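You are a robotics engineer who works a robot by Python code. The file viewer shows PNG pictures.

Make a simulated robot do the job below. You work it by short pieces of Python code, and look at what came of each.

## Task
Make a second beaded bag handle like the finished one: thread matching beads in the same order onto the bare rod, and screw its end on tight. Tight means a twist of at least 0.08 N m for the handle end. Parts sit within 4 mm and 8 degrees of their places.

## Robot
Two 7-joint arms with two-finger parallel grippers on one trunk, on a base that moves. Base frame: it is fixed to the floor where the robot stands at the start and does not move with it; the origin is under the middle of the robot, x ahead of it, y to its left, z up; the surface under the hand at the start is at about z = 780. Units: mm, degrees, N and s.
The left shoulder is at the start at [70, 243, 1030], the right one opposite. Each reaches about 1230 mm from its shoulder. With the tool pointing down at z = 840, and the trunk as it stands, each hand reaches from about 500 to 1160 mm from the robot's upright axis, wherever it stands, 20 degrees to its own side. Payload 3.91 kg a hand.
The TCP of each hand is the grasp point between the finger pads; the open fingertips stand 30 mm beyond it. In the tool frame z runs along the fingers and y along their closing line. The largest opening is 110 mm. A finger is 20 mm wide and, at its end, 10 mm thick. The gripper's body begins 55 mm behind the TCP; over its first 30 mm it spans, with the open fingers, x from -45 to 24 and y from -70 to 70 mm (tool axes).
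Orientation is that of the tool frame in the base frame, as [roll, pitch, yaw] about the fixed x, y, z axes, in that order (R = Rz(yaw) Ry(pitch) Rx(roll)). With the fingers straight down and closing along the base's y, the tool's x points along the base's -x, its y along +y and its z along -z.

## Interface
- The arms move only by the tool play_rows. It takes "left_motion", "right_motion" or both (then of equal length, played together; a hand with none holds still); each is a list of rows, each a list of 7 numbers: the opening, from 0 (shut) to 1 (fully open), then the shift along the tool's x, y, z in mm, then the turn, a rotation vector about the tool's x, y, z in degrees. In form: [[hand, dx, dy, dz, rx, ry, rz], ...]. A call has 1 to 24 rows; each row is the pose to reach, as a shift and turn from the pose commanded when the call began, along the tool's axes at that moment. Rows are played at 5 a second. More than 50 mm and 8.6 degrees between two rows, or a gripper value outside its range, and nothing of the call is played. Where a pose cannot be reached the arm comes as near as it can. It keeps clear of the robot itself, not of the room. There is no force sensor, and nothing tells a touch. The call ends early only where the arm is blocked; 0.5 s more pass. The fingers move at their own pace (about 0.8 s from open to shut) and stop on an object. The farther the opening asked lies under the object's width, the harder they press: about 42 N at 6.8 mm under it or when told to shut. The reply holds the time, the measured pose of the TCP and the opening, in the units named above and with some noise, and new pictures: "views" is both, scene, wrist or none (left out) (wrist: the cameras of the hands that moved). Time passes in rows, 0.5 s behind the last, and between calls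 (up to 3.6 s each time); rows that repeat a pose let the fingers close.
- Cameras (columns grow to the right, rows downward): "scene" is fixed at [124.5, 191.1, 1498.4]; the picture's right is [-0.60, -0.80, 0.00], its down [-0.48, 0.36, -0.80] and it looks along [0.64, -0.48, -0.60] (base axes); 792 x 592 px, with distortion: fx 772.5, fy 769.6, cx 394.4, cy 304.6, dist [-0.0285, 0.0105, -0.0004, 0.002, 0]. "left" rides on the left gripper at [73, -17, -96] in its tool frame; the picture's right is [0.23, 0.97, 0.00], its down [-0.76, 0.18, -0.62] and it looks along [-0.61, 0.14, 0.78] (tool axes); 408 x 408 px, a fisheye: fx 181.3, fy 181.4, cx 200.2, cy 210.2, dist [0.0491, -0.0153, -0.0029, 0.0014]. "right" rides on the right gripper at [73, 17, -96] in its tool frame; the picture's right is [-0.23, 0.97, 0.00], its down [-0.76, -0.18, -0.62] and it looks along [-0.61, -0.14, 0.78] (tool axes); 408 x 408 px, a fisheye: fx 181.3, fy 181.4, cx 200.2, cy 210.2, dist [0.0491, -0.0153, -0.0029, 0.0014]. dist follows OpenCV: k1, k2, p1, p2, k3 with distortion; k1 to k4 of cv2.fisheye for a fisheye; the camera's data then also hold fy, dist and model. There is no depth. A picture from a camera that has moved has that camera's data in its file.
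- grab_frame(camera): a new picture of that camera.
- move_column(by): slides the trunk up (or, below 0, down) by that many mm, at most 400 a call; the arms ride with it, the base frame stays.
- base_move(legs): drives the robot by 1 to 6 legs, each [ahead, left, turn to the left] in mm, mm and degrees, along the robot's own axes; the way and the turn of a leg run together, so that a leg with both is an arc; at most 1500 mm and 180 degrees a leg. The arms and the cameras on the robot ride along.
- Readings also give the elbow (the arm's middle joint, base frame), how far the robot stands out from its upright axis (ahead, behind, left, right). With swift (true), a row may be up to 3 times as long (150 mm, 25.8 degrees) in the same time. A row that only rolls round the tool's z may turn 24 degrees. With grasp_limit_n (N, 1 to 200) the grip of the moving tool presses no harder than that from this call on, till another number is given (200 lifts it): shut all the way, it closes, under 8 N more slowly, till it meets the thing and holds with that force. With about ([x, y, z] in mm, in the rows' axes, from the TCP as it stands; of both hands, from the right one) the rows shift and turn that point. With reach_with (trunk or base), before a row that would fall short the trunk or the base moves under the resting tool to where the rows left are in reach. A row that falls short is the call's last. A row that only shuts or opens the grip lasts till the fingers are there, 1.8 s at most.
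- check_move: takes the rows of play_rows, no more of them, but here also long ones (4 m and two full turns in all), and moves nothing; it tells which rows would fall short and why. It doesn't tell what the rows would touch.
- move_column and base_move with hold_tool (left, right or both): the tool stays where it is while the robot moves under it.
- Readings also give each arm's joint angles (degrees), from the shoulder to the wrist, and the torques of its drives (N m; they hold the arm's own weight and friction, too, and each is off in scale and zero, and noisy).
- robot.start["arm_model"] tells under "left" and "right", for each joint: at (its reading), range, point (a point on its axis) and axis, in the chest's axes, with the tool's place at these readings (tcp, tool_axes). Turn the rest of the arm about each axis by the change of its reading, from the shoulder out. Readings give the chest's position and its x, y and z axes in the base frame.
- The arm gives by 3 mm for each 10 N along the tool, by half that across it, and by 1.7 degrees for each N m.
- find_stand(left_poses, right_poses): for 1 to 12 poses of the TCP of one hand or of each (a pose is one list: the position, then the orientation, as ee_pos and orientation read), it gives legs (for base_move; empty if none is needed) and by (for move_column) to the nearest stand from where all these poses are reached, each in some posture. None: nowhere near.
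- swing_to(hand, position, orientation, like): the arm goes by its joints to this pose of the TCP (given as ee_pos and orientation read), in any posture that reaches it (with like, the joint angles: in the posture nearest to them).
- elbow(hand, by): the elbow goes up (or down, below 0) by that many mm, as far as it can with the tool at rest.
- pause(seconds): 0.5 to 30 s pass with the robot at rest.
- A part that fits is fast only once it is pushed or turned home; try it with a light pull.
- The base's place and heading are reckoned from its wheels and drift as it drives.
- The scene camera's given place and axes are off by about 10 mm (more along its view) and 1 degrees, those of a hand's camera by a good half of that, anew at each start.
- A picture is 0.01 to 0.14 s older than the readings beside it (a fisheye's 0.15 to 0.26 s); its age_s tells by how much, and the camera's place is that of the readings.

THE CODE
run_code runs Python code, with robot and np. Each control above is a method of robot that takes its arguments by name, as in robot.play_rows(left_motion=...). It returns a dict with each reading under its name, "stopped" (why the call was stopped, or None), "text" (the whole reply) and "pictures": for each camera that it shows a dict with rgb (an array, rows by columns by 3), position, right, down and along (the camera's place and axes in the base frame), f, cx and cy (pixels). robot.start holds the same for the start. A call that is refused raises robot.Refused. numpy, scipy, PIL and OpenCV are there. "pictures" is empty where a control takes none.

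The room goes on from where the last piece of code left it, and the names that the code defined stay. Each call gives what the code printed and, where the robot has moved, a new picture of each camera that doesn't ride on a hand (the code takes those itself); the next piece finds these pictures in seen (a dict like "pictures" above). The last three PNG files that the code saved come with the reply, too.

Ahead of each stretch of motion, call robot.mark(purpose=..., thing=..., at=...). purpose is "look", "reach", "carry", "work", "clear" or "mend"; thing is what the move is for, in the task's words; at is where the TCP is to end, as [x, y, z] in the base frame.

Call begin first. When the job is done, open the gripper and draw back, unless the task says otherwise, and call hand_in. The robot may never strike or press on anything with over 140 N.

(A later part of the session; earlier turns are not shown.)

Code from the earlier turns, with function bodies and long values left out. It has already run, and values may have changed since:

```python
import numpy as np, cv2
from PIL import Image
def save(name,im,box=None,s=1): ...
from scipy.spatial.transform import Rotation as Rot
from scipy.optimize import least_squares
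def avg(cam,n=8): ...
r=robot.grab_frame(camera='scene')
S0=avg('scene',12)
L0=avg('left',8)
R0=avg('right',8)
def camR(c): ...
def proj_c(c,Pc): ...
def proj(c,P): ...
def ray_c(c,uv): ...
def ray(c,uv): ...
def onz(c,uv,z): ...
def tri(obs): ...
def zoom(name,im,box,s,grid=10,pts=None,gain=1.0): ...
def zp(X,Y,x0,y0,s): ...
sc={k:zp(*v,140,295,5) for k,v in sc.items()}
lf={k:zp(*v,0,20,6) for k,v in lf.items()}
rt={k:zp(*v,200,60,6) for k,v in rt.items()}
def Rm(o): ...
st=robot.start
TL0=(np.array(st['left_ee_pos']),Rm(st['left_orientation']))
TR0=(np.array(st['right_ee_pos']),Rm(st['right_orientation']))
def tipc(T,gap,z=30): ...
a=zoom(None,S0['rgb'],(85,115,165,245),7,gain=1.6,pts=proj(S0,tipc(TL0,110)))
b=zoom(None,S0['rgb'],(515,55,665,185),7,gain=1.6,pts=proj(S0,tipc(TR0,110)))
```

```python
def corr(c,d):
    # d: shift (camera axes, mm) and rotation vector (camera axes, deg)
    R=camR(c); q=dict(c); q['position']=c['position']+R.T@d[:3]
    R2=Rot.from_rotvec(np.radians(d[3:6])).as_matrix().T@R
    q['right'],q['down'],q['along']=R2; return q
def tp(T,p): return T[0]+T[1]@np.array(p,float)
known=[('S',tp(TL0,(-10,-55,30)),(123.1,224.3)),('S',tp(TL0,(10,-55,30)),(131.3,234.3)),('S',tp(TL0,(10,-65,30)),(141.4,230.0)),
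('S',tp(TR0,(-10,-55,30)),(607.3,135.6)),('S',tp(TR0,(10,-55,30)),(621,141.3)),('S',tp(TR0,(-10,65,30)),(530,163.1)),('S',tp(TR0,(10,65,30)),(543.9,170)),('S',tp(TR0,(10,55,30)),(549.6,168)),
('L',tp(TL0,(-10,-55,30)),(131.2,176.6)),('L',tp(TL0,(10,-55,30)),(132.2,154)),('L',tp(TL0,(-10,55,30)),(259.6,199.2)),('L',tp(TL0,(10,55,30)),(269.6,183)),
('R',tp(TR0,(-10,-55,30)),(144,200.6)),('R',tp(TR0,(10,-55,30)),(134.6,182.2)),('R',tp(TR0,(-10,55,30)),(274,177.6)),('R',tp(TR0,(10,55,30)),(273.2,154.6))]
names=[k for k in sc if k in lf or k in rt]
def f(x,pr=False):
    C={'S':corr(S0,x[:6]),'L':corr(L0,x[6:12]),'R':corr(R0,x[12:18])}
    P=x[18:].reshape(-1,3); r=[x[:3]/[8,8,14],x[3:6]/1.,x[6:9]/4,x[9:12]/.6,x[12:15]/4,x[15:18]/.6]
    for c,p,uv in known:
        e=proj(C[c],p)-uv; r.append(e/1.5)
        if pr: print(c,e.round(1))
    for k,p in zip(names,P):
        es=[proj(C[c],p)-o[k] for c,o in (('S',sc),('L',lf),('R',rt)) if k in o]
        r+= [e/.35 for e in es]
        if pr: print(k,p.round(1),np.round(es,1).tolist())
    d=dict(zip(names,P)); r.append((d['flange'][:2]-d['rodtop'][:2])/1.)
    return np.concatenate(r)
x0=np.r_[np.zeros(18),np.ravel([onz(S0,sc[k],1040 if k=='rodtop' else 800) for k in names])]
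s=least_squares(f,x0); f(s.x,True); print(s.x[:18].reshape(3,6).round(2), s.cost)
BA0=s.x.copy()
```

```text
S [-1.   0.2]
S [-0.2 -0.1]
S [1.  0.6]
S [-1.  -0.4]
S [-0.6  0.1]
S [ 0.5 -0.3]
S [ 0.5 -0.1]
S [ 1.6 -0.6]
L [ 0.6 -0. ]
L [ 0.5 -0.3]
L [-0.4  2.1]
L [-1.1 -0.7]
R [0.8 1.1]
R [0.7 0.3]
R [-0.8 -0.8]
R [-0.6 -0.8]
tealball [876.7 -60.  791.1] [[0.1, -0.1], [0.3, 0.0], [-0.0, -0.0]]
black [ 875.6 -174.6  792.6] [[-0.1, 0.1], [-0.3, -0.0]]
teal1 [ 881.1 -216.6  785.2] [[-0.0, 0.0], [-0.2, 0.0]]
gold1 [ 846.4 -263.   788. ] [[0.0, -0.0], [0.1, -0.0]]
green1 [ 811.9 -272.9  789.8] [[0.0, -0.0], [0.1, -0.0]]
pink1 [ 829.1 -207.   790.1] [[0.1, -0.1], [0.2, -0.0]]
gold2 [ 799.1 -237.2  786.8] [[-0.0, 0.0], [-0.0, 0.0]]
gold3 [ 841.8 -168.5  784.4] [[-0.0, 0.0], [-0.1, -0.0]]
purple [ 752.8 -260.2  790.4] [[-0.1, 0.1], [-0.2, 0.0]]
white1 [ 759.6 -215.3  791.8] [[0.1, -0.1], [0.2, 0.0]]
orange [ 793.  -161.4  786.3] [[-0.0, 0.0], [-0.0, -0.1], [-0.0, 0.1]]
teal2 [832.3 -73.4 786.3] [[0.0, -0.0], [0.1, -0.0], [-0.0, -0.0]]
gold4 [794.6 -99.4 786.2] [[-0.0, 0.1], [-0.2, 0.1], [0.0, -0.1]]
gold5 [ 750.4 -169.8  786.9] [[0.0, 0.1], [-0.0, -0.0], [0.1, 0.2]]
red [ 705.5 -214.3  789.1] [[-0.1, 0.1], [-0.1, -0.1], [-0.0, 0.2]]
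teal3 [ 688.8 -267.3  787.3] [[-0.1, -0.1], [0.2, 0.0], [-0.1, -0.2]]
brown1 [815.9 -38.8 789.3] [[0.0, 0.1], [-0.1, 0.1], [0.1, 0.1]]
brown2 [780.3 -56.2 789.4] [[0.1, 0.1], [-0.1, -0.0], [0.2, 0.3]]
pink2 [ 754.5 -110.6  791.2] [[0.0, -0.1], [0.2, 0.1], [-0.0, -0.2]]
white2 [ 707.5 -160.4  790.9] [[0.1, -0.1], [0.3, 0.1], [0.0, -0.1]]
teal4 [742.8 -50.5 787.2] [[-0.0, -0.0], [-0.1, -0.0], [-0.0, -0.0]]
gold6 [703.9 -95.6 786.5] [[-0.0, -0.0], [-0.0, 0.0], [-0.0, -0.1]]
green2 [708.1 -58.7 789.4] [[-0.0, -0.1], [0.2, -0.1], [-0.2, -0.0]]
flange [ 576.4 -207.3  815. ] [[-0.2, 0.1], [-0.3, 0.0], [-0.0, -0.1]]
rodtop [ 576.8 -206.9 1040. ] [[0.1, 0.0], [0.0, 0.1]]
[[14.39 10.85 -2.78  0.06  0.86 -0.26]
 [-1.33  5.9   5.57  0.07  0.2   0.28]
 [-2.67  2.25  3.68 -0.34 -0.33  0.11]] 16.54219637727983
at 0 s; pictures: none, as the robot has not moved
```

```python
SC=corr(S0,BA0[:6]); BP=dict(zip(names,BA0[18:].reshape(-1,3)))
for n,uv,z in [('tabFR',(422,243),780),('tabFL',(98,401),780),('tabNR',(678,394),780),('fin',(401.5,284.5),815)]:
    print(n,onz(SC,uv,z).round(1))
for n,XY in [('trayFL',(52,455)),('trayFR',(852,76)),('trayNR',(1394,495)),('trayNL',(535,1000))]:
    print(n,onz(SC,zp(*XY,140,295,5),787).round(1))
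print('end',onz(SC,sc['end'],788), 'pinktube',onz(SC,sc['pinktube'],789.5))
print('tab',onz(SC,zp(445,380,140,295,5),808),onz(SC,zp(503,372,140,295,5),808))
def width(uv0,uv1,P):
    a=ray(SC,uv0);b=ray(SC,uv1); return np.arccos(a@b)*np.linalg.norm(P-SC['position'])
for k,(a,b,y) in dict(gold6=(626,714,785),teal4=(384,472,769),green2=(491,562,835),white2=(844,926,650),pink2=(579,657,626),brown2=(345,410,663),brown1=(218,284,611),black=(570,637,276),green1=(991,1052,268),gold1=(888,962,224)).items():
    print(k,width(zp(a,y,140,295,5),zp(b,y,140,295,5),BP[k]).round(1))
print('rod',width((414.2,305),(418.7,305),BP['rodtop']))
F=onz(SC,(401.5,284.5),815)
def zat(v,Pxy,off):
    d=SC['position'][:2]-Pxy[:2]; d/=np.linalg.norm(d)
    zs=np.arange(780,1100,.1); uv=proj(SC,np.c_[np.tile(Pxy[:2]+d*off,(len(zs),1)),zs]); return zs[np.argmin(abs(uv[:,1]-v))].round(1)
print([ (n,zat(v,F,o)) for n,v,o in [('tabtop',131.5,0),('captop',148,9),('capbot',155.3,9),('g top',164,9.5),('g bot',169.7,9.5),('t top',180.5,9.5),('t bot',185.7,9.5),('g bot',191,9.5),('t top',201,9.5),('t bot',206.2,9.5),('g top',214.5,9.5),('gbot',219.5,9.5),('gtop',229,9.5),('gbot',233.8,9.5),('tbot',247.2,9.5),('gbot',260.5,9.5),('tbot',265.2,9.5),('gbot',278.8,9.5)]])
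print('thread',zat(301.8,BP['rodtop'],0),zat(310.8,BP['rodtop'],2))
# top-down rectified view
def ortho(c,x0,x1,y0,y1,z,s=4,gain=1.4):
    X,Y=np.meshgrid(np.arange(x1,x0,-1/s),np.arange(y1,y0,-1/s),indexing='ij')
    uv=proj(c,np.c_[X.ravel(),Y.ravel(),np.full(X.size,z)]).astype(np.float32)
    o=cv2.remap(np.clip(c['rgb']*gain,0,255).astype(np.uint8),uv[:,0].reshape(X.shape),uv[:,1].reshape(X.shape),cv2.INTER_CUBIC)
    for x in range(int(x0//20+1)*20,int(x1),20): cv2.putText(o,'-%d'%x,(0,int((x1-x)*s)+4),0,.4,(255,255,0),1)
    for y in range(int(y0//20+1)*20,int(y1),20): cv2.putText(o,'%d'%y,(int((y1-y)*s)-12,20),0,.4,(255,255,0),1); cv2.line(o,(int((y1-y)*s),0),(int((y1-y)*s),8),(255,255,0))
    return o
Image.fromarray(ortho(SC,640,960,-320,0,787)).save('a.png')
```

```text
tabFR [ 975.7 -547.8  780. ]
tabFL [924.2  42.9 780. ]
tabNR [ 475.3 -585.4  780. ]
fin [ 859.3 -412.   815. ]
trayFL [903.8 -22.4 787. ]
trayFR [ 919.7 -284.7  787. ]
trayNR [ 678.7 -301.   787. ]
trayNL [664.5 -37.  787. ]
end [ 836.2612872 -115.5548995  788.       ] pinktube [ 880.33050643 -108.00606532  789.5       ]
tab [ 845.94896114 -111.91861582  808.        ] [ 839.67643034 -125.82077591  808.        ]
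gold6 21.2
teal4 21.0
green2 16.7
white2 20.5
pink2 19.5
brown2 15.9
brown1 16.3
black 18.5
green1 17.2
gold1 21.2
rod 4.4163505711306446
[('tabtop', np.float64(1064.4)), ('captop', np.float64(1044.8)), ('capbot', np.float64(1034.1)), ('g top', np.float64(1021.5)), ('g bot', np.float64(1012.9)), ('t top', np.float64(996.6)), ('t bot', np.float64(988.6)), ('g bot', np.float64(980.3)), ('t top', np.float64(964.6)), ('t bot', np.float64(956.3)), ('g top', np.float64(942.9)), ('gbot', np.float64(934.8)), ('gtop', np.float64(919.1)), ('gbot', np.float64(911.0)), ('tbot', np.float64(888.2)), ('gbot', np.float64(865.0)), ('tbot', np.float64(856.7)), ('gbot', np.float64(832.2))]
thread 1040.6 1031.0
at 0 s; pictures: a.png
```

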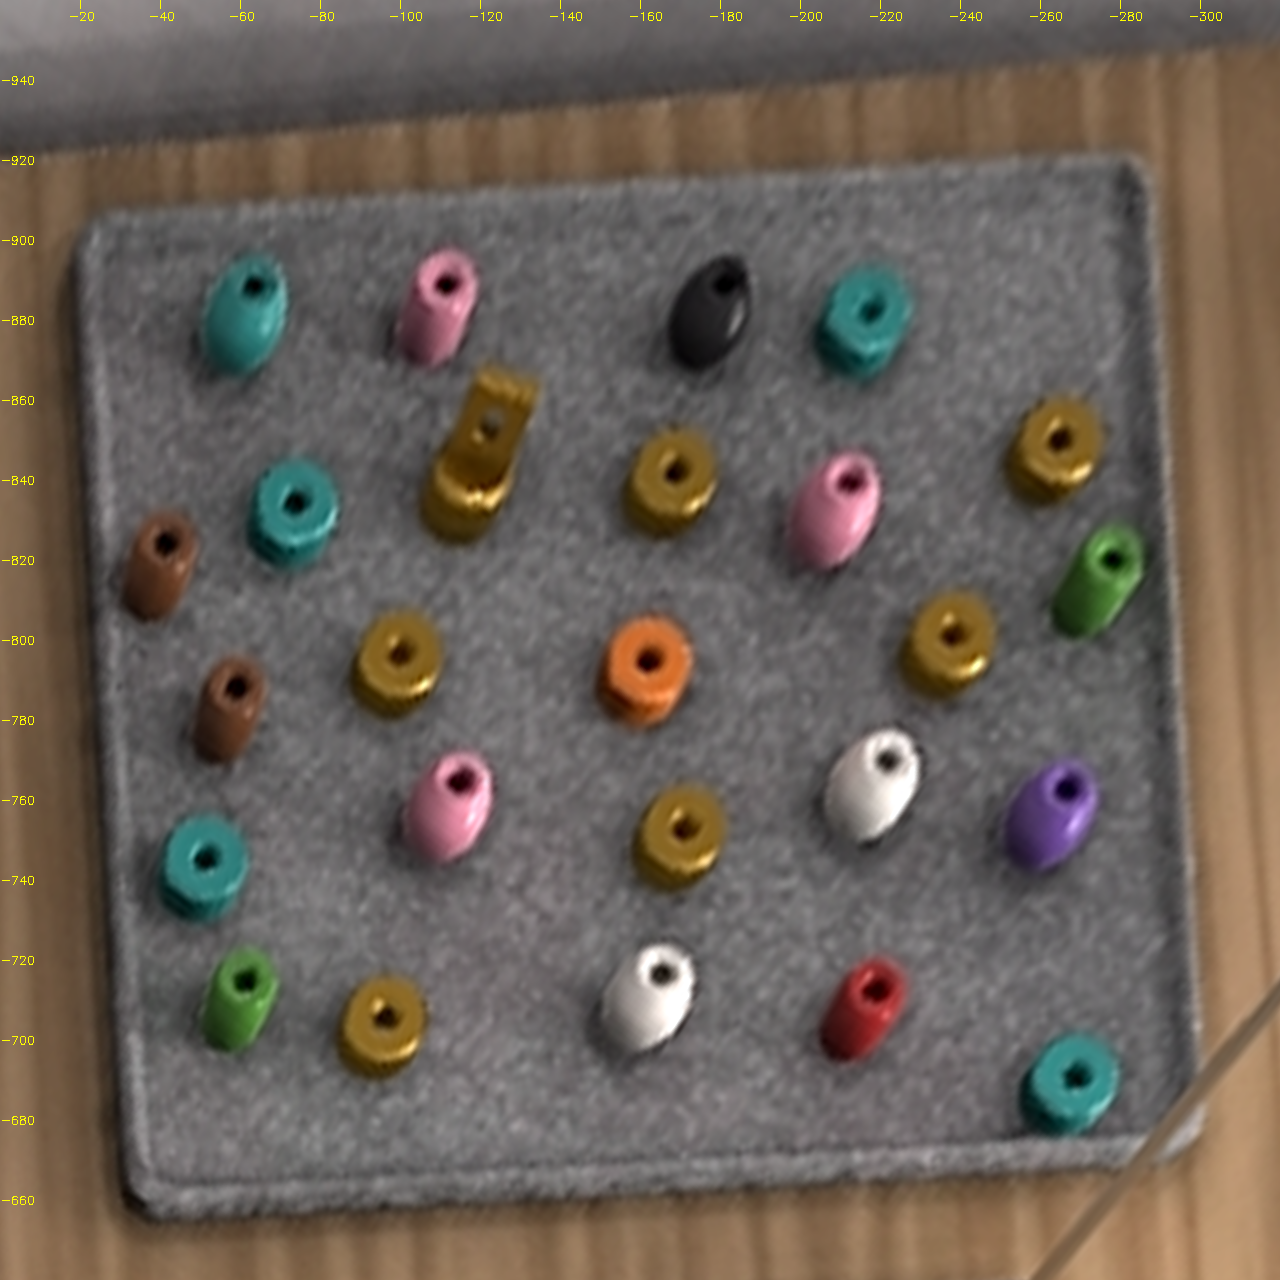

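```python
# wall from the mirror's edge
def plane(c,a,b):
    n=np.cross(ray(c,a),ray(c,b)); n/=np.linalg.norm(n); return n,n@c['position']
LC=corr(L0,BA0[6:12])
n1,d1=plane(SC,(8,178),(158,590)); n2,d2=plane(LC,(192.5,135),(186,233))
for z in (600,800,1000): print('mirror edge',z,np.linalg.solve(np.array([n1[:2],n2[:2]]),[d1-n1[2]*z,d2-n2[2]*z]).round(0))
MAT=782.5
KIND={k:('disc' if k[:4] in('gold','teal','oran') and k!='tealball' else 'tube' if k[:3] in('bro','gre','red') or k=='pinktube' else 'ball') for k in sc if k not in('flange','rodtop','end')}
DIM=dict(disc=(20,8),tube=(16,14),ball=(19,16))
B={k:onz(SC,sc[k],MAT+DIM[KIND[k]][1]/2) for k in KIND}; B['end']=onz(SC,sc['end'],MAT+5)
ROD=np.array([576.6,-207.1,1040.3]); FIN=np.array([859.3,-412,1065])
rim=np.array([[903,-26],[915,-283],[679,-296],[667,-39]],float)
def Ryaw(yaw,pitch=0): return Rm([180,pitch,yaw])
def fclear(k,yaw,gap,skip=()):
    R=Ryaw(yaw); pts=np.array([[x,s*(gap/2+t),0] for s in(-1,1) for t in (0,5,10) for x in(-10,-5,0,5,10)])@R.T+B[k]
    db=min(np.min(np.linalg.norm(pts[:,:2]-B[j][:2],axis=1))-(DIM[KIND[j]][0]/2 if j in KIND else 10) for j in B if j!=k and j not in skip)
    dr=1e9
    for i in range(4):
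        a,b=rim[i],rim[(i+1)%4]; t=(b-a)/np.linalg.norm(b-a); n=np.array([t[1],-t[0]])
        if n@(rim.mean(0)-a)<0: n=-n
        dr=min(dr,((pts[:,:2]-a)@n).min())
    return round(db),round(dr)
order=['brown2','gold6','white2','teal4','gold4','pink2','teal2','green2','gold5','black','gold3','green1','teal1','pink1','gold2','teal3','white1','gold1','brown1','end']
for i,k in enumerate(order[:-1]):
    print(k,B[k].round(1),{y:fclear(k,y,DIM[KIND[k]][0]+10,order[:i]) for y in (90,105,120,135,150,165,180,210,240,270)})
class H: pass
h=H(); h.p=TL0[0].copy(); h.R=Ryaw(180); h.g=1.0; h.log=[]
def rows_of(poses):
    return [[float(g)]+(h.R.T@(p-h.p)).tolist()+np.degrees(Rot.from_matrix(h.R.T@R).as_rotvec()).tolist() for p,R,g in poses]
print(robot.check_move(left_motion=rows_of([(np.array([780,-56,815.]),Ryaw(165),.3),(ROD+[0,0,30],Ryaw(165),.3),(np.array([881,-217,815.]),Ryaw(165),.3),(np.array([812,-273,815.]),Ryaw(100),.3),(ROD+[0,0,30],Ryaw(165),.3),(np.array([816,-39,815.]),Ryaw(100),.3)]))['text'])
```

```text
mirror edge 600 [758.  70.]
mirror edge 800 [774.  74.]
mirror edge 1000 [790.  79.]
brown2 [780.4 -56.2 789.5] {90: (4, 12), 105: (2, 9), 120: (5, 4), 135: (7, 1), 150: (8, -1), 165: (11, -2), 180: (11, 0), 210: (9, -2), 240: (2, 2), 270: (4, 12)}
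gold6 [703.8 -95.6 786.5] {90: (17, 9), 105: (17, 8), 120: (12, 7), 135: (6, 9), 150: (2, 12), 165: (4, 17), 180: (4, 23), 210: (5, 14), 240: (16, 8), 270: (17, 9)}
white2 [ 707.8 -160.4  790.5] {90: (9, 10), 105: (8, 9), 120: (11, 9), 135: (17, 10), 150: (20, 13), 165: (20, 18), 180: (21, 24), 210: (13, 15), 240: (8, 9), 270: (9, 10)}
teal4 [743.5 -50.8 786.5] {90: (3, 5), 105: (4, 1), 120: (2, -4), 135: (3, -8), 150: (9, -10), 165: (14, -11), 180: (19, -10), 210: (17, -11), 240: (7, -6), 270: (3, 5)}
gold4 [794.4 -99.4 786.5] {90: (5, 56), 105: (6, 52), 120: (5, 47), 135: (5, 43), 150: (9, 41), 165: (12, 40), 180: (18, 42), 210: (11, 40), 240: (10, 45), 270: (5, 56)}
pink2 [ 755.  -110.7  790.5] {90: (33, 60), 105: (36, 58), 120: (30, 56), 135: (25, 53), 150: (23, 50), 165: (24, 50), 180: (25, 51), 210: (24, 50), 240: (27, 55), 270: (33, 60)}
teal2 [832.1 -73.3 786.5] {90: (11, 32), 105: (13, 28), 120: (11, 23), 135: (11, 19), 150: (8, 17), 165: (6, 16), 180: (3, 18), 210: (5, 17), 240: (5, 21), 270: (11, 32)}
green2 [707.8 -58.7 789.5] {90: (78, 11), 105: (79, 7), 120: (77, 3), 135: (77, -1), 150: (80, -3), 165: (84, -3), 180: (84, -2), 210: (85, -3), 240: (78, 1), 270: (78, 11)}
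gold5 [ 750.9 -170.   786.5] {90: (7, 52), 105: (8, 51), 120: (6, 51), 135: (7, 53), 150: (12, 56), 165: (11, 61), 180: (11, 67), 210: (11, 57), 240: (10, 51), 270: (7, 52)}
black [ 877.9 -175.9  790.5] {90: (4, 7), 105: (3, 6), 120: (7, 6), 135: (10, 7), 150: (5, 10), 165: (4, 15), 180: (6, 21), 210: (4, 12), 240: (3, 6), 270: (4, 7)}
gold3 [ 839.6 -167.6  786.5] {90: (12, 44), 105: (10, 43), 120: (9, 43), 135: (5, 45), 150: (5, 48), 165: (6, 53), 180: (5, 59), 210: (10, 50), 240: (10, 43), 270: (12, 44)}
green1 [ 812.1 -273.   789.5] {90: (3, 4), 105: (4, 1), 120: (2, -4), 135: (2, -7), 150: (7, -9), 165: (4, -9), 180: (3, -8), 210: (4, -9), 240: (6, -5), 270: (3, 4)}
teal1 [ 879.8 -216.   786.5] {90: (17, 7), 105: (16, 6), 120: (18, 5), 135: (21, 7), 150: (22, 10), 165: (21, 15), 180: (22, 21), 210: (21, 12), 240: (16, 6), 270: (17, 7)}
pink1 [ 828.5 -206.6  790.5] {90: (11, 58), 105: (7, 57), 120: (6, 56), 135: (8, 57), 150: (7, 55), 165: (6, 55), 180: (10, 56), 210: (21, 55), 240: (21, 57), 270: (11, 58)}
gold2 [ 799.4 -237.4  786.5] {90: (8, 40), 105: (12, 37), 120: (17, 32), 135: (16, 28), 150: (17, 25), 165: (21, 25), 180: (19, 26), 210: (9, 25), 240: (10, 30), 270: (8, 40)}
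teal3 [ 689.3 -267.8  786.5] {90: (29, -14), 105: (29, -15), 120: (24, -15), 135: (21, -14), 150: (22, -10), 165: (23, -6), 180: (21, 0), 210: (25, -9), 240: (29, -15), 270: (29, -14)}
white1 [ 760.7 -215.9  790.5] {90: (23, 60), 105: (21, 59), 120: (15, 55), 135: (11, 52), 150: (9, 49), 165: (11, 49), 180: (10, 50), 210: (12, 49), 240: (21, 54), 270: (23, 60)}
gold1 [ 847.8 -263.9  786.5] {90: (61, 11), 105: (59, 8), 120: (59, 3), 135: (62, -1), 150: (67, -4), 165: (73, -4), 180: (76, -3), 210: (66, -4), 240: (59, 1), 270: (61, 11)}
brown1 [815.9 -38.8 789.5] {90: (30, -3), 105: (31, -7), 120: (34, -11), 135: (39, -15), 150: (44, -17), 165: (45, -17), 180: (42, -16), 210: (32, -17), 240: (31, -13), 270: (30, -3)}
every row is in reach
at 0 s; pictures: scene
```

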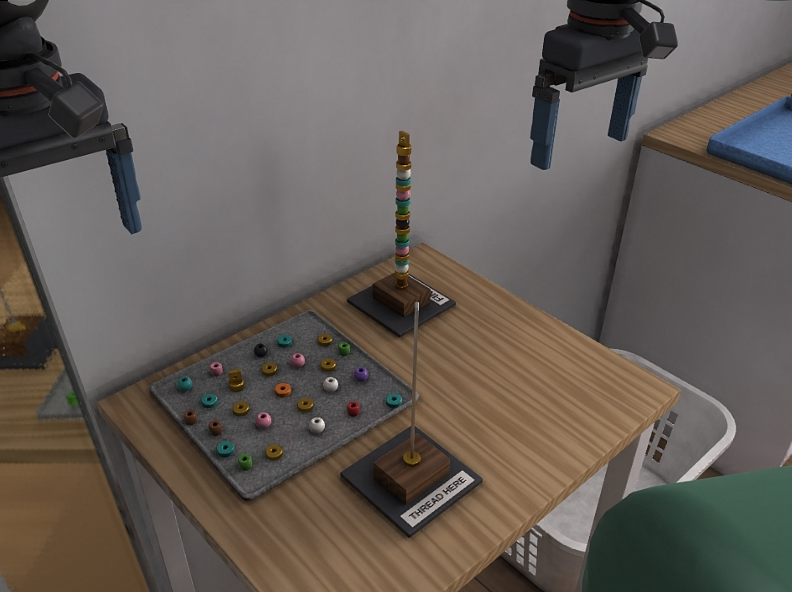

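```python
RC=corr(R0,BA0[12:18])
zoom('a.png',R0['rgb'],(300,20,408,260),5,grid=20,gain=1.3)
zoom('b.png',L0['rgb'],(150,0,408,260),4,grid=20,gain=1.3)
zoom('c.png',S0['rgb'],(0,150,240,592),3,grid=20,gain=1.6)
```

```text
at 0 s; pictures: a.png, b.png, c.png
```

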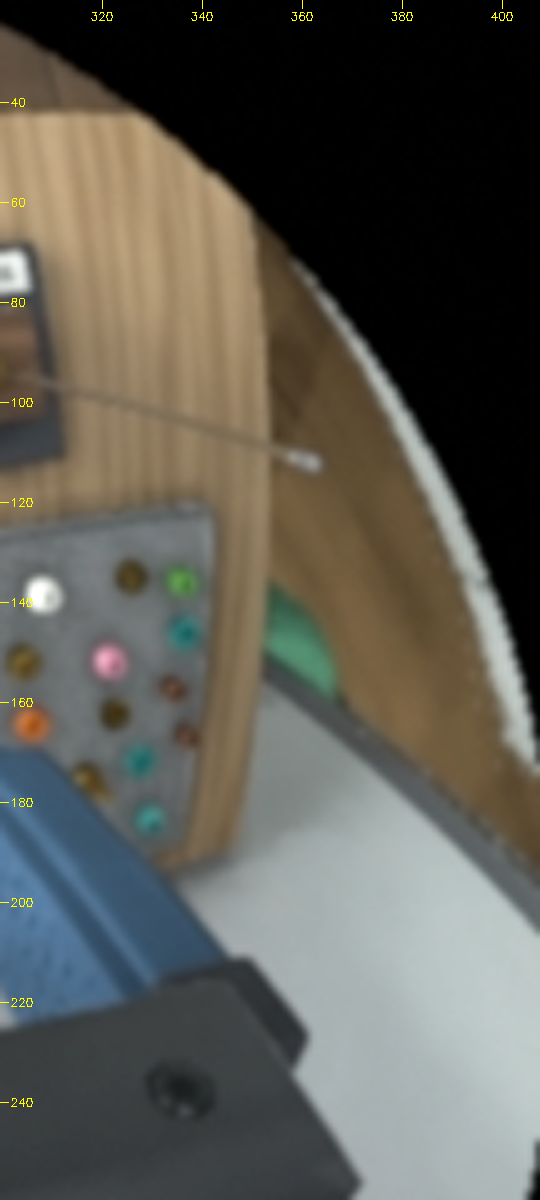

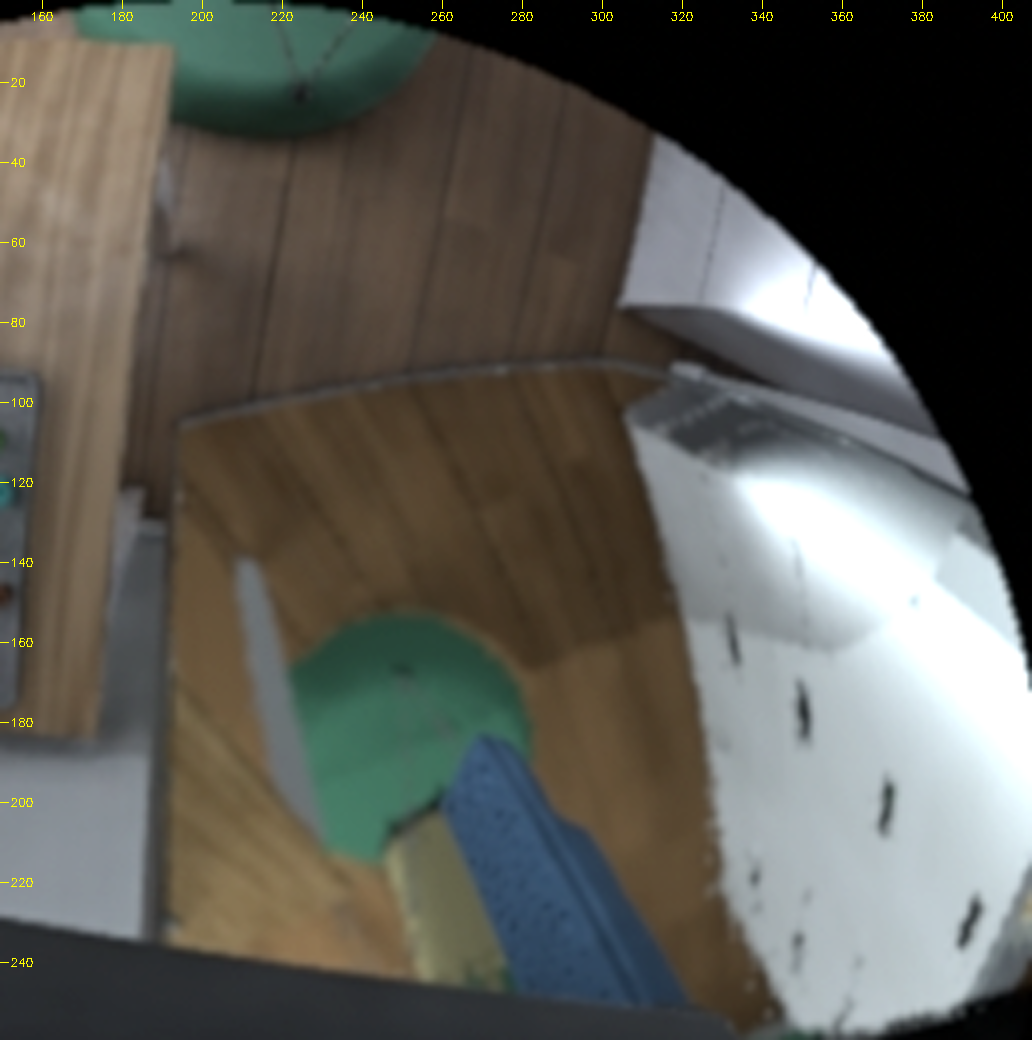

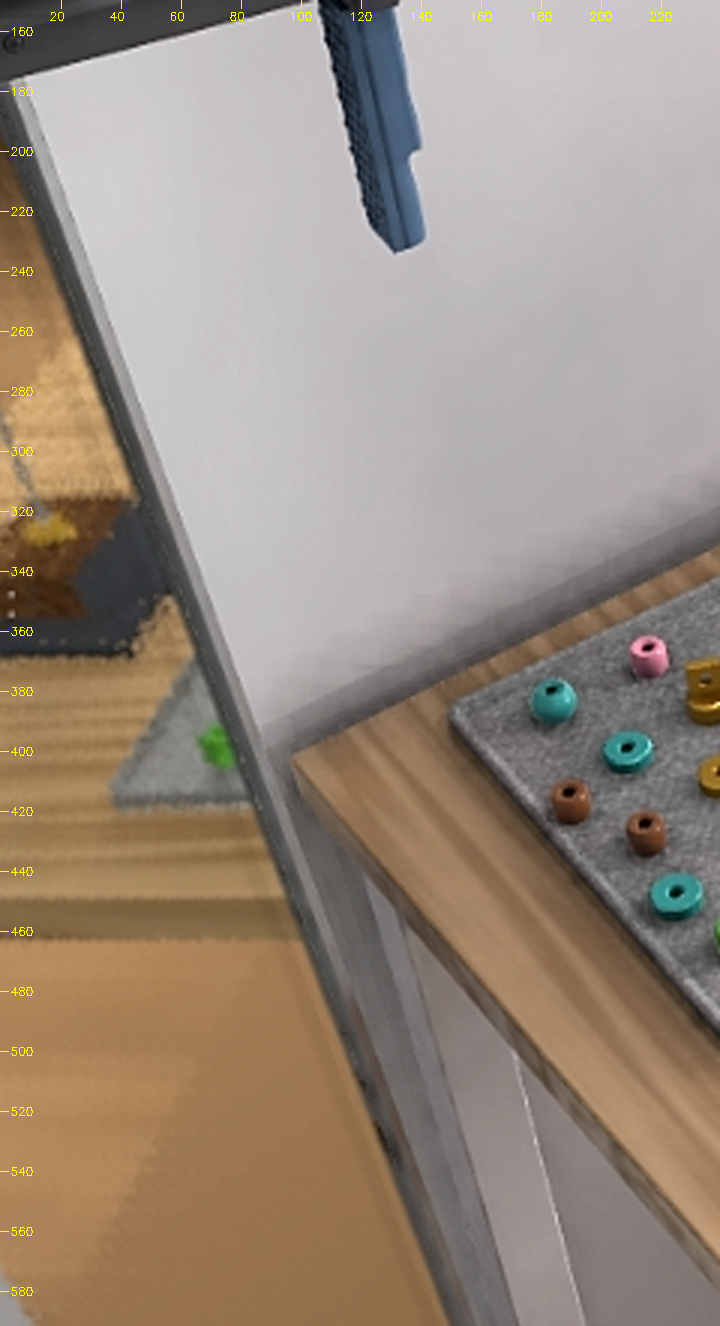

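```python
n1,d1=plane(SC,(2,180),(152,590)); n3,d3=plane(RC,(353,150),(406,196))
for z in (0,600,800,1000,1200): print('mirror edge',z,np.linalg.solve(np.array([n1[:2],n3[:2]]),[d1-n1[2]*z,d3-n3[2]*z]).round(0))
print('mirror foot',onz(LC,(194,105),0),onz(LC,(300,90),0),'wall foot',onz(LC,(188,129),0),'leg',onz(LC,(183,121.5),0))
```

```text
mirror edge 0 [751.  59.]
mirror edge 600 [782.  74.]
mirror edge 800 [793.  78.]
mirror edge 1000 [803.  83.]
mirror edge 1200 [814.  88.]
mirror foot [757.07886511  56.08443166   0.        ] [422.03919645 731.21640741   0.        ] wall foot [930.11796741  51.19687513   0.        ] leg [884.45087724   6.99873091   0.        ]
at 0 s; pictures: none, as the robot has not moved
```

```python
h=H(); h.p=TR0[0].copy(); h.R=Ryaw(180); h.g=1.0; h.log=[]; h.yaw=180.
AM=robot.start['arm_model']['right']
def fk(q,cp=None,ca=None):
    cp=np.array(st['chest position']) if cp is None else np.array(cp); ca=np.array(st['chest axes']).T if ca is None else np.array(ca).T
    R=np.eye(3); t=np.zeros(3); pts=[]
    for a0,a,p,ax in zip(AM['at'],q,AM['point'],AM['axis']):
        p=np.array(p); ax=np.array(ax)/np.linalg.norm(ax); pts.append(R@p+t)
        Rj=Rot.from_rotvec(ax*np.radians(a-a0)).as_matrix(); t=t+R@(p-Rj@p); R=R@Rj
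    pts.append(R@np.array(AM['tcp'])+t)
    return np.array(pts)@ca.T+cp, ca@R@np.array(AM['tool_axes']).T
print(fk(AM['at'])[0].round(0))
def bez(P,n=400):
    P=np.array(P,float); t=np.linspace(0,1,n)[:,None,None]; Q=np.tile(P,(n,1,1))
    while Q.shape[1]>1: Q=Q[:,:-1]*(1-t)+Q[:,1:]*t
    return Q[:,0]
def sm(u): u=np.clip(u,0,1); return u*u*(3-2*u)
def path(ctrl,yaw1,g1,yw=(0,1),gw=(0,.7),vmax=44,nmin=3):
    C=bez([h.p]+list(ctrl)); s=np.r_[0,np.cumsum(np.linalg.norm(np.diff(C,axis=0),axis=1))]
    for n in range(nmin,40):
        t=np.arange(n+1)/n; v=np.minimum(1,np.minimum((np.arange(n)+.7)/2.5,(n-np.arange(n)-.6)/3.5)); u=np.r_[0,np.cumsum(v)]/v.sum()
        P=np.array([np.interp(u*s[-1],s,C[:,i]) for i in range(3)]).T
        Y=h.yaw+(yaw1-h.yaw)*np.clip((t-yw[0])/(yw[1]-yw[0]),0,1); G=h.g+(g1-h.g)*np.clip((t-gw[0])/(gw[1]-gw[0]),0,1)
        if np.linalg.norm(np.diff(P,axis=0),axis=1).max()<=vmax and abs(np.diff(Y)).max()<=8.3: break
    return [(P[i],Y[i],G[i]) for i in range(1,n+1)]
def boxd(Q,lo,hi): return np.linalg.norm(np.maximum(np.maximum(np.array(lo)-Q,Q-np.array(hi)),0),axis=1).min()
def handclear(p,yaw,g,Q):
    q=(Q-p)@Ryaw(yaw); w=g*55+15
    d=min(boxd(q,(-10,-w,-55),(10,w,32)),boxd(q,(-45,-70,-115),(24,70,-55)),np.linalg.norm(q-[84,19,-108],axis=1).min()-34,boxd(q,(0,-10,-135),(84,30,-110)))
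    zz=np.clip(q[:,2],-190,-115); d=min(d,np.linalg.norm(q-np.c_[0*zz,0*zz,zz],axis=1).min()-50)
    return d
def line(a,b,n=60): return np.linspace(a,b,n)
OBS=dict(rod=(line([*ROD[:2],815],ROD),10),fin=(line([*FIN[:2],815],FIN),10),mirror=(line([790,70,780],[818,82,1300]),0),left=(line([692,16,1150],[692,12,1260]),12))
def clear(ps): return {k:round(min(handclear(p,y,g,Q)-r for p,y,g in ps)) for k,(Q,r) in OBS.items()}
def play(ps,views='none',**kw):
    out=None
    for i in range(0,len(ps),24):
        ch=ps[i:i+24]; a=dict(kw)
        if views!='none' and i+24>=len(ps): a['views']=views
        out=robot.play_rows(right_motion=rows_of([(p,Ryaw(y),g) for p,y,g in ch]),**a)
        h.p=np.array(ch[-1][0],float); h.yaw=ch[-1][1]; h.R=Ryaw(h.yaw); h.g=ch[-1][2]
        h.r=out; h.log.append((h.p.copy(),h.yaw,h.g,{k:v for k,v in out.items() if k!='pictures'}))
        e=np.degrees(Rot.from_matrix(h.R.T@Rm(out['right_orientation'])).as_rotvec())
        print('t',out['time'],'cmd',h.p.round(1),round(h.yaw,1),'err',(np.array(out['right_ee_pos'])-h.p).round(1),e.round(1),'gap',out['right_finger_gap'],'elbow',out['right_elbow'],out['stopped'])
        if out['stopped']: print(out['text']); raise RuntimeError('stopped')
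    return out
tgt=np.r_[B['brown2'][:2],880]
ps=path([h.p+[130,130,0],tgt+[0,-40,170],tgt],175,26/110)
print(len(ps),clear(ps)); print(np.array([np.r_[p,y,g] for p,y,g in ps]).round(1))
r=robot.check_move(right_motion=rows_of([(p,Ryaw(y),g) for p,y,g in ps])); print({k:v for k,v in r.items() if k!='pictures'})
```

```text
[[  70. -156. 1031.]
 [  70. -242. 1031.]
 [  84. -379. 1117.]
 [ 152. -689. 1327.]
 [ 301. -626. 1352.]
 [ 584. -438. 1358.]
 [ 585. -438. 1303.]
 [ 586. -439. 1168.]]
16 {'rod': 119, 'fin': 153, 'mirror': 61, 'left': 66}
[[ 6.0170e+02 -4.3340e+02  1.1606e+03  1.7970e+02  9.0000e-01]
 [ 6.2080e+02 -4.1210e+02  1.1590e+03  1.7940e+02  9.0000e-01]
 [ 6.4660e+02 -3.7920e+02  1.1537e+03  1.7910e+02  8.0000e-01]
 [ 6.6970e+02 -3.4510e+02  1.1449e+03  1.7880e+02  7.0000e-01]
 [ 6.9030e+02 -3.1030e+02  1.1329e+03  1.7840e+02  7.0000e-01]
 [ 7.0860e+02 -2.7550e+02  1.1179e+03  1.7810e+02  6.0000e-01]
 [ 7.2480e+02 -2.4100e+02  1.0999e+03  1.7780e+02  5.0000e-01]
 [ 7.3880e+02 -2.0730e+02  1.0789e+03  1.7750e+02  5.0000e-01]
 [ 7.5090e+02 -1.7490e+02  1.0549e+03  1.7720e+02  4.0000e-01]
 [ 7.6100e+02 -1.4440e+02  1.0277e+03  1.7690e+02  3.0000e-01]
 [ 7.6910e+02 -1.1640e+02  9.9730e+02  1.7660e+02  2.0000e-01]
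 [ 7.7510e+02 -9.1900e+01  9.6350e+02  1.7620e+02  2.0000e-01]
 [ 7.7880e+02 -7.2500e+01  9.2770e+02  1.7590e+02  2.0000e-01]
 [ 7.8010e+02 -6.2000e+01  9.0090e+02  1.7560e+02  2.0000e-01]
 [ 7.8040e+02 -5.7300e+01  8.8470e+02  1.7530e+02  2.0000e-01]
 [ 7.8040e+02 -5.6200e+01  8.8000e+02  1.7500e+02  2.0000e-01]]
{'stopped': None, 'text': 'right hand would fall short: row 13, 14, 15, 16 (row 13: joint 1, 2 at its end (1 is at the shoulder); short by 39.0 mm and 0.0 degrees; another posture of the arm reaches the last pose; with reach_with the robot looks for a place from which the rows are in reach)', 'right hand would fall short': 'row 13, 14, 15, 16 (row 13: joint 1, 2 at its end (1 is at the shoulder); short by 39.0 mm and 0.0 degrees; another posture of the arm reaches the last pose; with reach_with the robot looks for a place from which the rows are in reach)'}
at 0 s; pictures: scene
```

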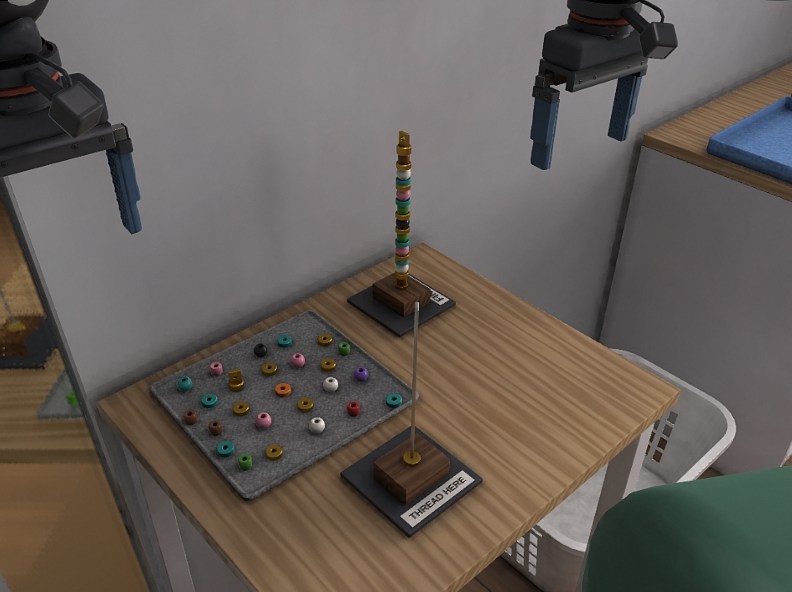

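```python
def setarm(a):
    global AM; AM=robot.start['arm_model'][a]
def swivel(pts):
    S,E,W=pts[1],pts[3],pts[5]; u=(W-S)/np.linalg.norm(W-S); l=np.cross([0,0,1],u); l/=np.linalg.norm(l); up=np.cross(u,l); e=E-S
    return np.degrees(np.arctan2(e@up,e@l))
def ik(p,R,sw,q0):
    def f(q):
        pts,Rq=fk(q); return np.r_[pts[-1]-p,300*Rot.from_matrix(R.T@Rq).as_rotvec(),3*(swivel(pts)-sw)]
    return least_squares(f,q0).x
def mirror_d(P):
    P=np.atleast_2d(P); ex=751+P[:,2]*.0525; ey=59+P[:,2]*.024-9
    d=np.c_[P[:,0]-ex,P[:,1]-ey]; a=np.maximum(d@[-.444,.896],0); return np.linalg.norm(d-a[:,None]*np.array([-.444,.896]),axis=1)
setarm('left'); q0=np.array(AM['at']); print(swivel(fk(q0)[0]), mirror_d(fk(q0)[0]).round())
for nm,p,yaw in [('start',TL0[0],180),('brown2',[780,-56,815],180),('brown1',[816,-39,815],180),('teal2',[832,-73,815],180),('teal4',[743,-51,815],270),('teal1',[880,-216,815],180),('teal3',[689,-268,815],180),('rod',ROD+[0,0,30],170)]:
    for sw in (7,30,50,70):
        q=ik(np.array(p,float),Ryaw(yaw),sw,q0); pts=fk(q)[0]; fa=line(pts[3],pts[5])
        rd=min(np.linalg.norm(fa-x,axis=1).min() for x in OBS['rod'][0])
        print(nm,sw,q.round(),'elbow',pts[3].round(),'mirror',mirror_d(fa).min().round(),mirror_d(pts[3]).round(),'rod',rd.round())
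```

```text
5.90218108240974 [622. 584. 441. 106.  92. 130. 126. 118.]
start 7 [ 119.   34.  -90.  100.  116. -101.   68.] elbow [ 482.  516. 1254.] mirror 107.0 [107.] rod 450.0
start 30 [ 138.   30. -116.  100.  130.  -86.   58.] elbow [ 406.  487. 1379.] mirror 121.0 [194.] rod 450.0
start 50 [ 151.   22. -136.  100.  144.  -75.   47.] elbow [ 340.  419. 1467.] mirror 121.0 [289.] rod 450.0
start 70 [ 160.   10. -152.  100.  161.  -68.   32.] elbow [ 282.  318. 1524.] mirror 121.0 [389.] rod 450.0
brown2 7 [ 94.  21. -98.  93.  93. -83.  72.] elbow [ 588.  403. 1060.] mirror 51.0 [51.] rod 253.0
brown2 30 [ 110.   16. -119.   93.  109.  -67.   68.] elbow [ 574.  360. 1192.] mirror 81.0 [89.] rod 253.0
brown2 50 [ 121.    7. -136.   93.  127.  -53.   60.] elbow [ 547.  287. 1286.] mirror 96.0 [152.] rod 253.0
brown2 70 [ 129.   -4. -151.   93.  150.  -43.   45.] elbow [ 508.  189. 1346.] mirror 116.0 [234.] rod 249.0
brown1 7 [ 94.  21. -98.  88.  93. -84.  67.] elbow [ 588.  403. 1058.] mirror 42.0 [51.] rod 293.0
brown1 30 [ 109.   16. -120.   88.  110.  -67.   63.] elbow [ 576.  362. 1185.] mirror 50.0 [86.] rod 293.0
brown1 50 [ 120.    8. -137.   88.  128.  -55.   55.] elbow [ 553.  291. 1274.] mirror 64.0 [144.] rod 292.0
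brown1 70 [ 127.   -3. -152.   88.  151.  -45.   41.] elbow [ 519.  196. 1332.] mirror 85.0 [220.] rod 282.0
teal2 7 [ 93.  17. -97.  84.  94. -84.  66.] elbow [ 598.  366. 1056.] mirror 45.0 [58.] rod 288.0
teal2 30 [ 108.   12. -119.   84.  111.  -68.   63.] elbow [ 586.  328. 1176.] mirror 56.0 [93.] rod 288.0
teal2 50 [ 118.    5. -136.   84.  130.  -56.   55.] elbow [ 561.  261. 1261.] mirror 75.0 [149.] rod 283.0
teal2 70 [ 126.   -6. -151.   84.  152.  -48.   41.] elbow [ 526.  172. 1316.] mirror 102.0 [224.] rod 268.0
teal4 7 [ 94.  23. -98.  99.  93. -83. 165.] elbow [ 582.  419. 1062.] mirror 49.0 [49.] rod 228.0
teal4 30 [ 111.   18. -120.   99.  108.  -66.  162.] elbow [ 568.  375. 1202.] mirror 89.0 [89.] rod 228.0
teal4 50 [ 123.    9. -136.   99.  125.  -51.  154.] elbow [ 538.  298. 1300.] mirror 119.0 [156.] rod 228.0
teal4 70 [ 131.   -3. -150.   99.  148.  -41.  138.] elbow [ 495.  195. 1364.] mirror 134.0 [243.] rod 228.0
teal1 7 [ 92.  -0. -97.  62.  95. -85.  62.] elbow [ 611.  204. 1046.] mirror 94.0 [117.] rod 251.0
teal1 30 [ 103.   -3. -117.   62.  115.  -73.   58.] elbow [ 598.  177. 1135.] mirror 111.0 [146.] rod 242.0
teal1 50 [ 111.   -9. -133.   62.  135.  -64.   52.] elbow [ 574.  131. 1197.] mirror 141.0 [192.] rod 227.0
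teal1 70 [ 117.  -17. -149.   62.  156.  -58.   42.] elbow [ 540.   69. 1238.] mirror 180.0 [252.] rod 204.0
teal3 7 [ 93.   2. -97.  88.  94. -84.  85.] elbow [ 612.  224. 1058.] mirror 109.0 [109.] rod 102.0
teal3 30 [ 108.   -2. -114.   88.  111.  -68.   82.] elbow [ 588.  189. 1183.] mirror 153.0 [153.] rod 97.0
teal3 50 [ 119.   -9. -128.   88.  128.  -55.   74.] elbow [ 543.  130. 1272.] mirror 224.0 [224.] rod 87.0
teal3 70 [ 129.  -18. -140.   88.  152.  -46.   60.] elbow [ 481.   51. 1329.] mirror 293.0 [318.] rod 76.0
rod 7 [108.   9. -83. 102. 109. -96.  85.] elbow [ 584.  290. 1199.] mirror 113.0 [113.] rod 218.0
rod 30 [ 125.    8. -101.  102.  123.  -79.   77.] elbow [ 517.  284. 1335.] mirror 182.0 [182.] rod 220.0
rod 50 [ 139.    4. -116.  102.  139.  -67.   66.] elbow [ 437.  243. 1430.] mirror 278.0 [278.] rod 220.0
rod 70 [ 152.   -5. -129.  102.  158.  -58.   50.] elbow [ 346.  171. 1492.] mirror 358.0 [395.] rod 220.0
at 0 s; pictures: none, as the robot has not moved
```

```python
for off in [(0,-200),(0,-300),(0,-400),(-80,-300)]:
    o=np.array([*off,0.]); print(off)
    for nm,p,yaw in [('brown1',[816,-39,815],180),('teal2',[832,-73,815],180),('teal4',[743,-51,815],270),('teal1',[880,-216,815],180),('green1',[812,-273,815],180),('teal3',[689,-268,815],180),('white2',[708,-160,815],180),('rod',ROD+[0,0,30],170)]:
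        s_=''
        for sw in (7,30,50):
            q=ik(np.array(p,float)-o,Ryaw(yaw),sw,q0); pts=fk(q)[0]+o; fa=line(pts[3],pts[5])
            rd=min(np.linalg.norm(fa-x,axis=1).min() for x in OBS['rod'][0])
            s_+=' | sw%d mir %d elb %d rod %d j7 %d j6 %d'%(sw,mirror_d(fa).min(),mirror_d(pts[3])[0],rd,q[6],q[5])
        print('  ',nm,s_)
def orthoF(c,z,x0=-300,x1=1200,y0=-1600,y1=600,s=.5):
    X,Y=np.meshgrid(np.arange(x1,x0,-1/s),np.arange(y1,y0,-1/s),indexing='ij')
    uv=proj(c,np.c_[X.ravel(),Y.ravel(),np.full(X.size,z)]).astype(np.float32)
    o=cv2.remap(c['rgb'],uv[:,0].reshape(X.shape),uv[:,1].reshape(X.shape),cv2.INTER_CUBIC)
    for x in range(x0,x1,100): cv2.putText(o,'%d'%x,(0,int((x1-x)*s)+4),0,.4,(255,255,0),1)
    for y in range(y0,y1,200): cv2.putText(o,'%d'%y,(int((y1-y)*s)-12,20),0,.4,(255,255,0),1)
    return o
Image.fromarray(orthoF(RC,0)).save('a.png')
print(tri([(SC,(644,137)),(RC,(11,176))]))
```

```text
(0, -200)
   brown1  | sw7 mir 60 elb 139 rod 292 j7 56 j6 -83 | sw30 mir 67 elb 168 rod 290 j7 53 j6 -65 | sw50 mir 80 elb 214 rod 284 j7 45 j6 -52
   teal2  | sw7 mir 66 elb 134 rod 284 j7 57 j6 -83 | sw30 mir 77 elb 164 rod 281 j7 53 j6 -66 | sw50 mir 95 elb 212 rod 271 j7 45 j6 -53
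   teal4  | sw7 mir 115 elb 145 rod 228 j7 154 j6 -82 | sw30 mir 121 elb 177 rod 228 j7 151 j6 -64 | sw50 mir 130 elb 229 rod 228 j7 143 j6 -48
   teal1  | sw7 mir 107 elb 141 rod 242 j7 58 j6 -84 | sw30 mir 127 elb 172 rod 232 j7 55 j6 -69 | sw50 mir 163 elb 221 rod 218 j7 47 j6 -58
   green1  | sw7 mir 144 elb 144 rod 183 j7 68 j6 -83 | sw30 mir 169 elb 181 rod 175 j7 64 j6 -67 | sw50 mir 211 elb 240 rod 165 j7 56 j6 -55
   teal3  | sw7 mir 138 elb 138 rod 96 j7 81 j6 -83 | sw30 mir 182 elb 182 rod 91 j7 78 j6 -64 | sw50 mir 255 elb 255 rod 85 j7 70 j6 -49
   white2  | sw7 mir 134 elb 134 rod 139 j7 74 j6 -82 | sw30 mir 173 elb 173 rod 139 j7 71 j6 -63 | sw50 mir 209 elb 238 rod 136 j7 63 j6 -48
   rod  | sw7 mir 170 elb 170 rod 218 j7 77 j6 -94 | sw30 mir 257 elb 257 rod 220 j7 67 j6 -76 | sw50 mir 349 elb 364 rod 220 j7 55 j6 -63
(0, -300)
   brown1  | sw7 mir 71 elb 200 rod 288 j7 49 j6 -83 | sw30 mir 78 elb 223 rod 284 j7 45 j6 -65 | sw50 mir 89 elb 260 rod 274 j7 37 j6 -52
   teal2  | sw7 mir 81 elb 191 rod 277 j7 50 j6 -83 | sw30 mir 91 elb 215 rod 271 j7 47 j6 -66 | sw50 mir 108 elb 255 rod 260 j7 38 j6 -52
   teal4  | sw7 mir 125 elb 213 rod 228 j7 146 j6 -82 | sw30 mir 129 elb 239 rod 228 j7 143 j6 -63 | sw50 mir 135 elb 280 rod 226 j7 135 j6 -48
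   teal1  | sw7 mir 127 elb 177 rod 228 j7 54 j6 -83 | sw30 mir 147 elb 205 rod 219 j7 51 j6 -68 | sw50 mir 182 elb 251 rod 207 j7 43 j6 -56
   green1  | sw7 mir 166 elb 177 rod 172 j7 64 j6 -83 | sw30 mir 189 elb 212 rod 165 j7 61 j6 -66 | sw50 mir 231 elb 268 rod 158 j7 53 j6 -53
   teal3  | sw7 mir 178 elb 178 rod 89 j7 77 j6 -82 | sw30 mir 219 elb 219 rod 84 j7 74 j6 -63 | sw50 mir 275 elb 286 rod 81 j7 66 j6 -47
   white2  | sw7 mir 190 elb 191 rod 138 j7 68 j6 -82 | sw30 mir 202 elb 225 rod 137 j7 65 j6 -63 | sw50 mir 224 elb 281 rod 133 j7 57 j6 -47
   rod  | sw7 mir 231 elb 231 rod 218 j7 70 j6 -94 | sw30 mir 325 elb 325 rod 220 j7 59 j6 -76 | sw50 mir 365 elb 430 rod 220 j7 47 j6 -62
(0, -400)
   brown1  | sw7 mir 83 elb 267 rod 277 j7 40 j6 -83 | sw30 mir 89 elb 284 rod 271 j7 37 j6 -66 | sw50 mir 98 elb 311 rod 259 j7 29 j6 -52
   teal2  | sw7 mir 98 elb 255 rod 263 j7 42 j6 -83 | sw30 mir 106 elb 273 rod 256 j7 39 j6 -66 | sw50 mir 121 elb 303 rod 244 j7 31 j6 -53
   teal4  | sw7 mir 133 elb 289 rod 227 j7 137 j6 -82 | sw30 mir 135 elb 307 rod 226 j7 134 j6 -64 | sw50 mir 138 elb 336 rod 220 j7 126 j6 -48
   teal1  | sw7 mir 153 elb 224 rod 207 j7 49 j6 -83 | sw30 mir 172 elb 249 rod 199 j7 45 j6 -67 | sw50 mir 205 elb 288 rod 191 j7 37 j6 -55
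   green1  | sw7 mir 194 elb 225 rod 154 j7 59 j6 -83 | sw30 mir 216 elb 255 rod 149 j7 55 j6 -65 | sw50 mir 255 elb 304 rod 148 j7 47 j6 -52
   teal3  | sw7 mir 236 elb 236 rod 78 j7 70 j6 -82 | sw30 mir 264 elb 271 rod 74 j7 67 j6 -62 | sw50 mir 299 elb 329 rod 75 j7 60 j6 -46
   white2  | sw7 mir 212 elb 263 rod 135 j7 59 j6 -82 | sw30 mir 222 elb 290 rod 132 j7 56 j6 -63 | sw50 mir 238 elb 333 rod 126 j7 49 j6 -47
   rod  | sw7 mir 313 elb 313 rod 218 j7 60 j6 -93 | sw30 mir 360 elb 409 rod 220 j7 50 j6 -75 | sw50 mir 374 elb 508 rod 220 j7 37 j6 -62
(-80, -300)
   brown1  | sw7 mir 82 elb 257 rod 279 j7 42 j6 -83 | sw30 mir 87 elb 278 rod 274 j7 38 j6 -68 | sw50 mir 96 elb 310 rod 261 j7 30 j6 -56
   teal2  | sw7 mir 97 elb 252 rod 264 j7 43 j6 -84 | sw30 mir 105 elb 273 rod 257 j7 39 j6 -69 | sw50 mir 118 elb 307 rod 243 j7 31 j6 -57
   teal4  | sw7 mir 131 elb 268 rod 228 j7 139 j6 -83 | sw30 mir 134 elb 292 rod 227 j7 136 j6 -66 | sw50 mir 138 elb 329 rod 222 j7 128 j6 -52
   teal1  | sw7 mir 169 elb 253 rod 193 j7 45 j6 -84 | sw30 mir 185 elb 276 rod 183 j7 42 j6 -71 | sw50 mir 211 elb 312 rod 170 j7 35 j6 -62
   green1  | sw7 mir 210 elb 252 rod 143 j7 55 j6 -84 | sw30 mir 230 elb 282 rod 135 j7 52 j6 -69 | sw50 mir 263 elb 329 rod 129 j7 44 j6 -58
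   teal3  | sw7 mir 249 elb 249 rod 75 j7 68 j6 -83 | sw30 mir 271 elb 285 rod 69 j7 65 j6 -65 | sw50 mir 305 elb 345 rod 66 j7 57 j6 -51
   white2  | sw7 mir 210 elb 255 rod 135 j7 60 j6 -83 | sw30 mir 220 elb 286 rod 133 j7 57 j6 -65 | sw50 mir 237 elb 336 rod 126 j7 49 j6 -50
   rod  | sw7 mir 294 elb 294 rod 218 j7 62 j6 -94 | sw30 mir 353 elb 378 rod 220 j7 53 j6 -77 | sw50 mir 371 elb 472 rod 220 j7 41 j6 -64
(array([ 529.71592404, -477.45302645, 1190.95520204]), [array([ 17.5, -27.8]), array([ 70.6, -39. ])])
at 0 s; pictures: a.png
```

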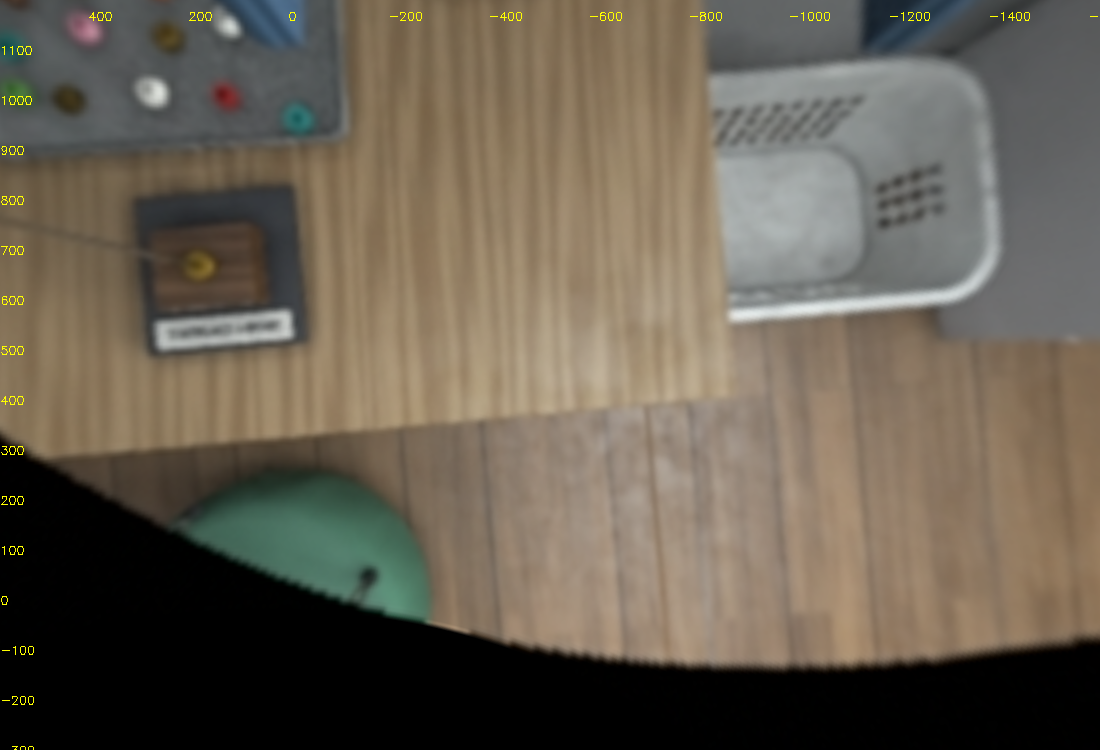

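```python
robot.mark(purpose='reach',thing='beads on the tray (stand clear of the mirror)',at=[692,-274,1180])
r=robot.base_move(legs=[[0,-350,0]]); print(r['text'])
st1={k:v for k,v in r.items() if k!='pictures'}
print({k:v for k,v in r['pictures']['scene'].items() if k!='rgb'})
L1=avg('left',8); S1=avg('scene',8); R1=avg('right',6)
T1=(np.array(r['left_ee_pos']),Rm(r['left_orientation']))
print(T1[1].T@(L1['position']-T1[0]), (camR(L1)@T1[1]).round(4))
zoom('a.png',L1['rgb'],(100,0,400,260),4,grid=20,gain=1.3)
```

```text
time: 2.7
left_ee_pos: [691.4, -277.0, 1178.4]
left_orientation: [179.9, -0.2, -180.0]
left_finger_gap: 109.8
left_joint angles: [118.2, 34.9, -88.3, 101.0, 116.3, -102.4, 69.4]
left_joint torques: [39.38, -8.32, 21.98, -9.24, 0.33, 0.17, 0.14]
left_elbow: [480.7, 166.4, 1249.1]
right_ee_pos: [595.6, -793.7, 1161.2]
right_orientation: [179.9, -0.1, 180.0]
right_finger_gap: 110.2
right_joint angles: [-9.3, 122.8, 27.5, 112.6, -54.4, 90.7, -146.4]
right_joint torques: [23.09, 30.28, 14.35, -9.89, 0.18, -0.17, 0.09]
right_elbow: [153.0, -1042.2, 1327.9]
trunk travel left (down, up): [-475.0, 465.0]
robot x, y, heading: [0.6, -356.6, 0.0]
stands out: [748.0, 270.0, 600.0, 789.0]
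chest position: [8.3, -356.2, 1029.4]
chest axes: [[1.0, 0.0008, -0.0078], [-0.0008, 1.0, 0.0007], [0.0078, -0.0007, 1.0]]
{'position': array([ 124.5,  191.1, 1498.4]), 'right': array([-0.5992, -0.8006,  0.    ]), 'down': array([-0.4793,  0.3587, -0.801 ]), 'along': array([ 0.6413, -0.4799, -0.5986]), 'f': 772.5, 'cx': 394.4, 'cy': 304.6, 'fy': 769.6, 'dist': array([-0.0285,  0.0105, -0.0004,  0.002 ,  0.    ]), 'model': 'radial', 'age_s': 0.096}
[ 72.93570743 -16.83234231 -96.07551631] [[ 0.2292  0.9734  0.0034]
 [-0.7607  0.1813 -0.6232]
 [-0.6073  0.1403  0.782 ]]
at 3 s; pictures: scene, a.png
```

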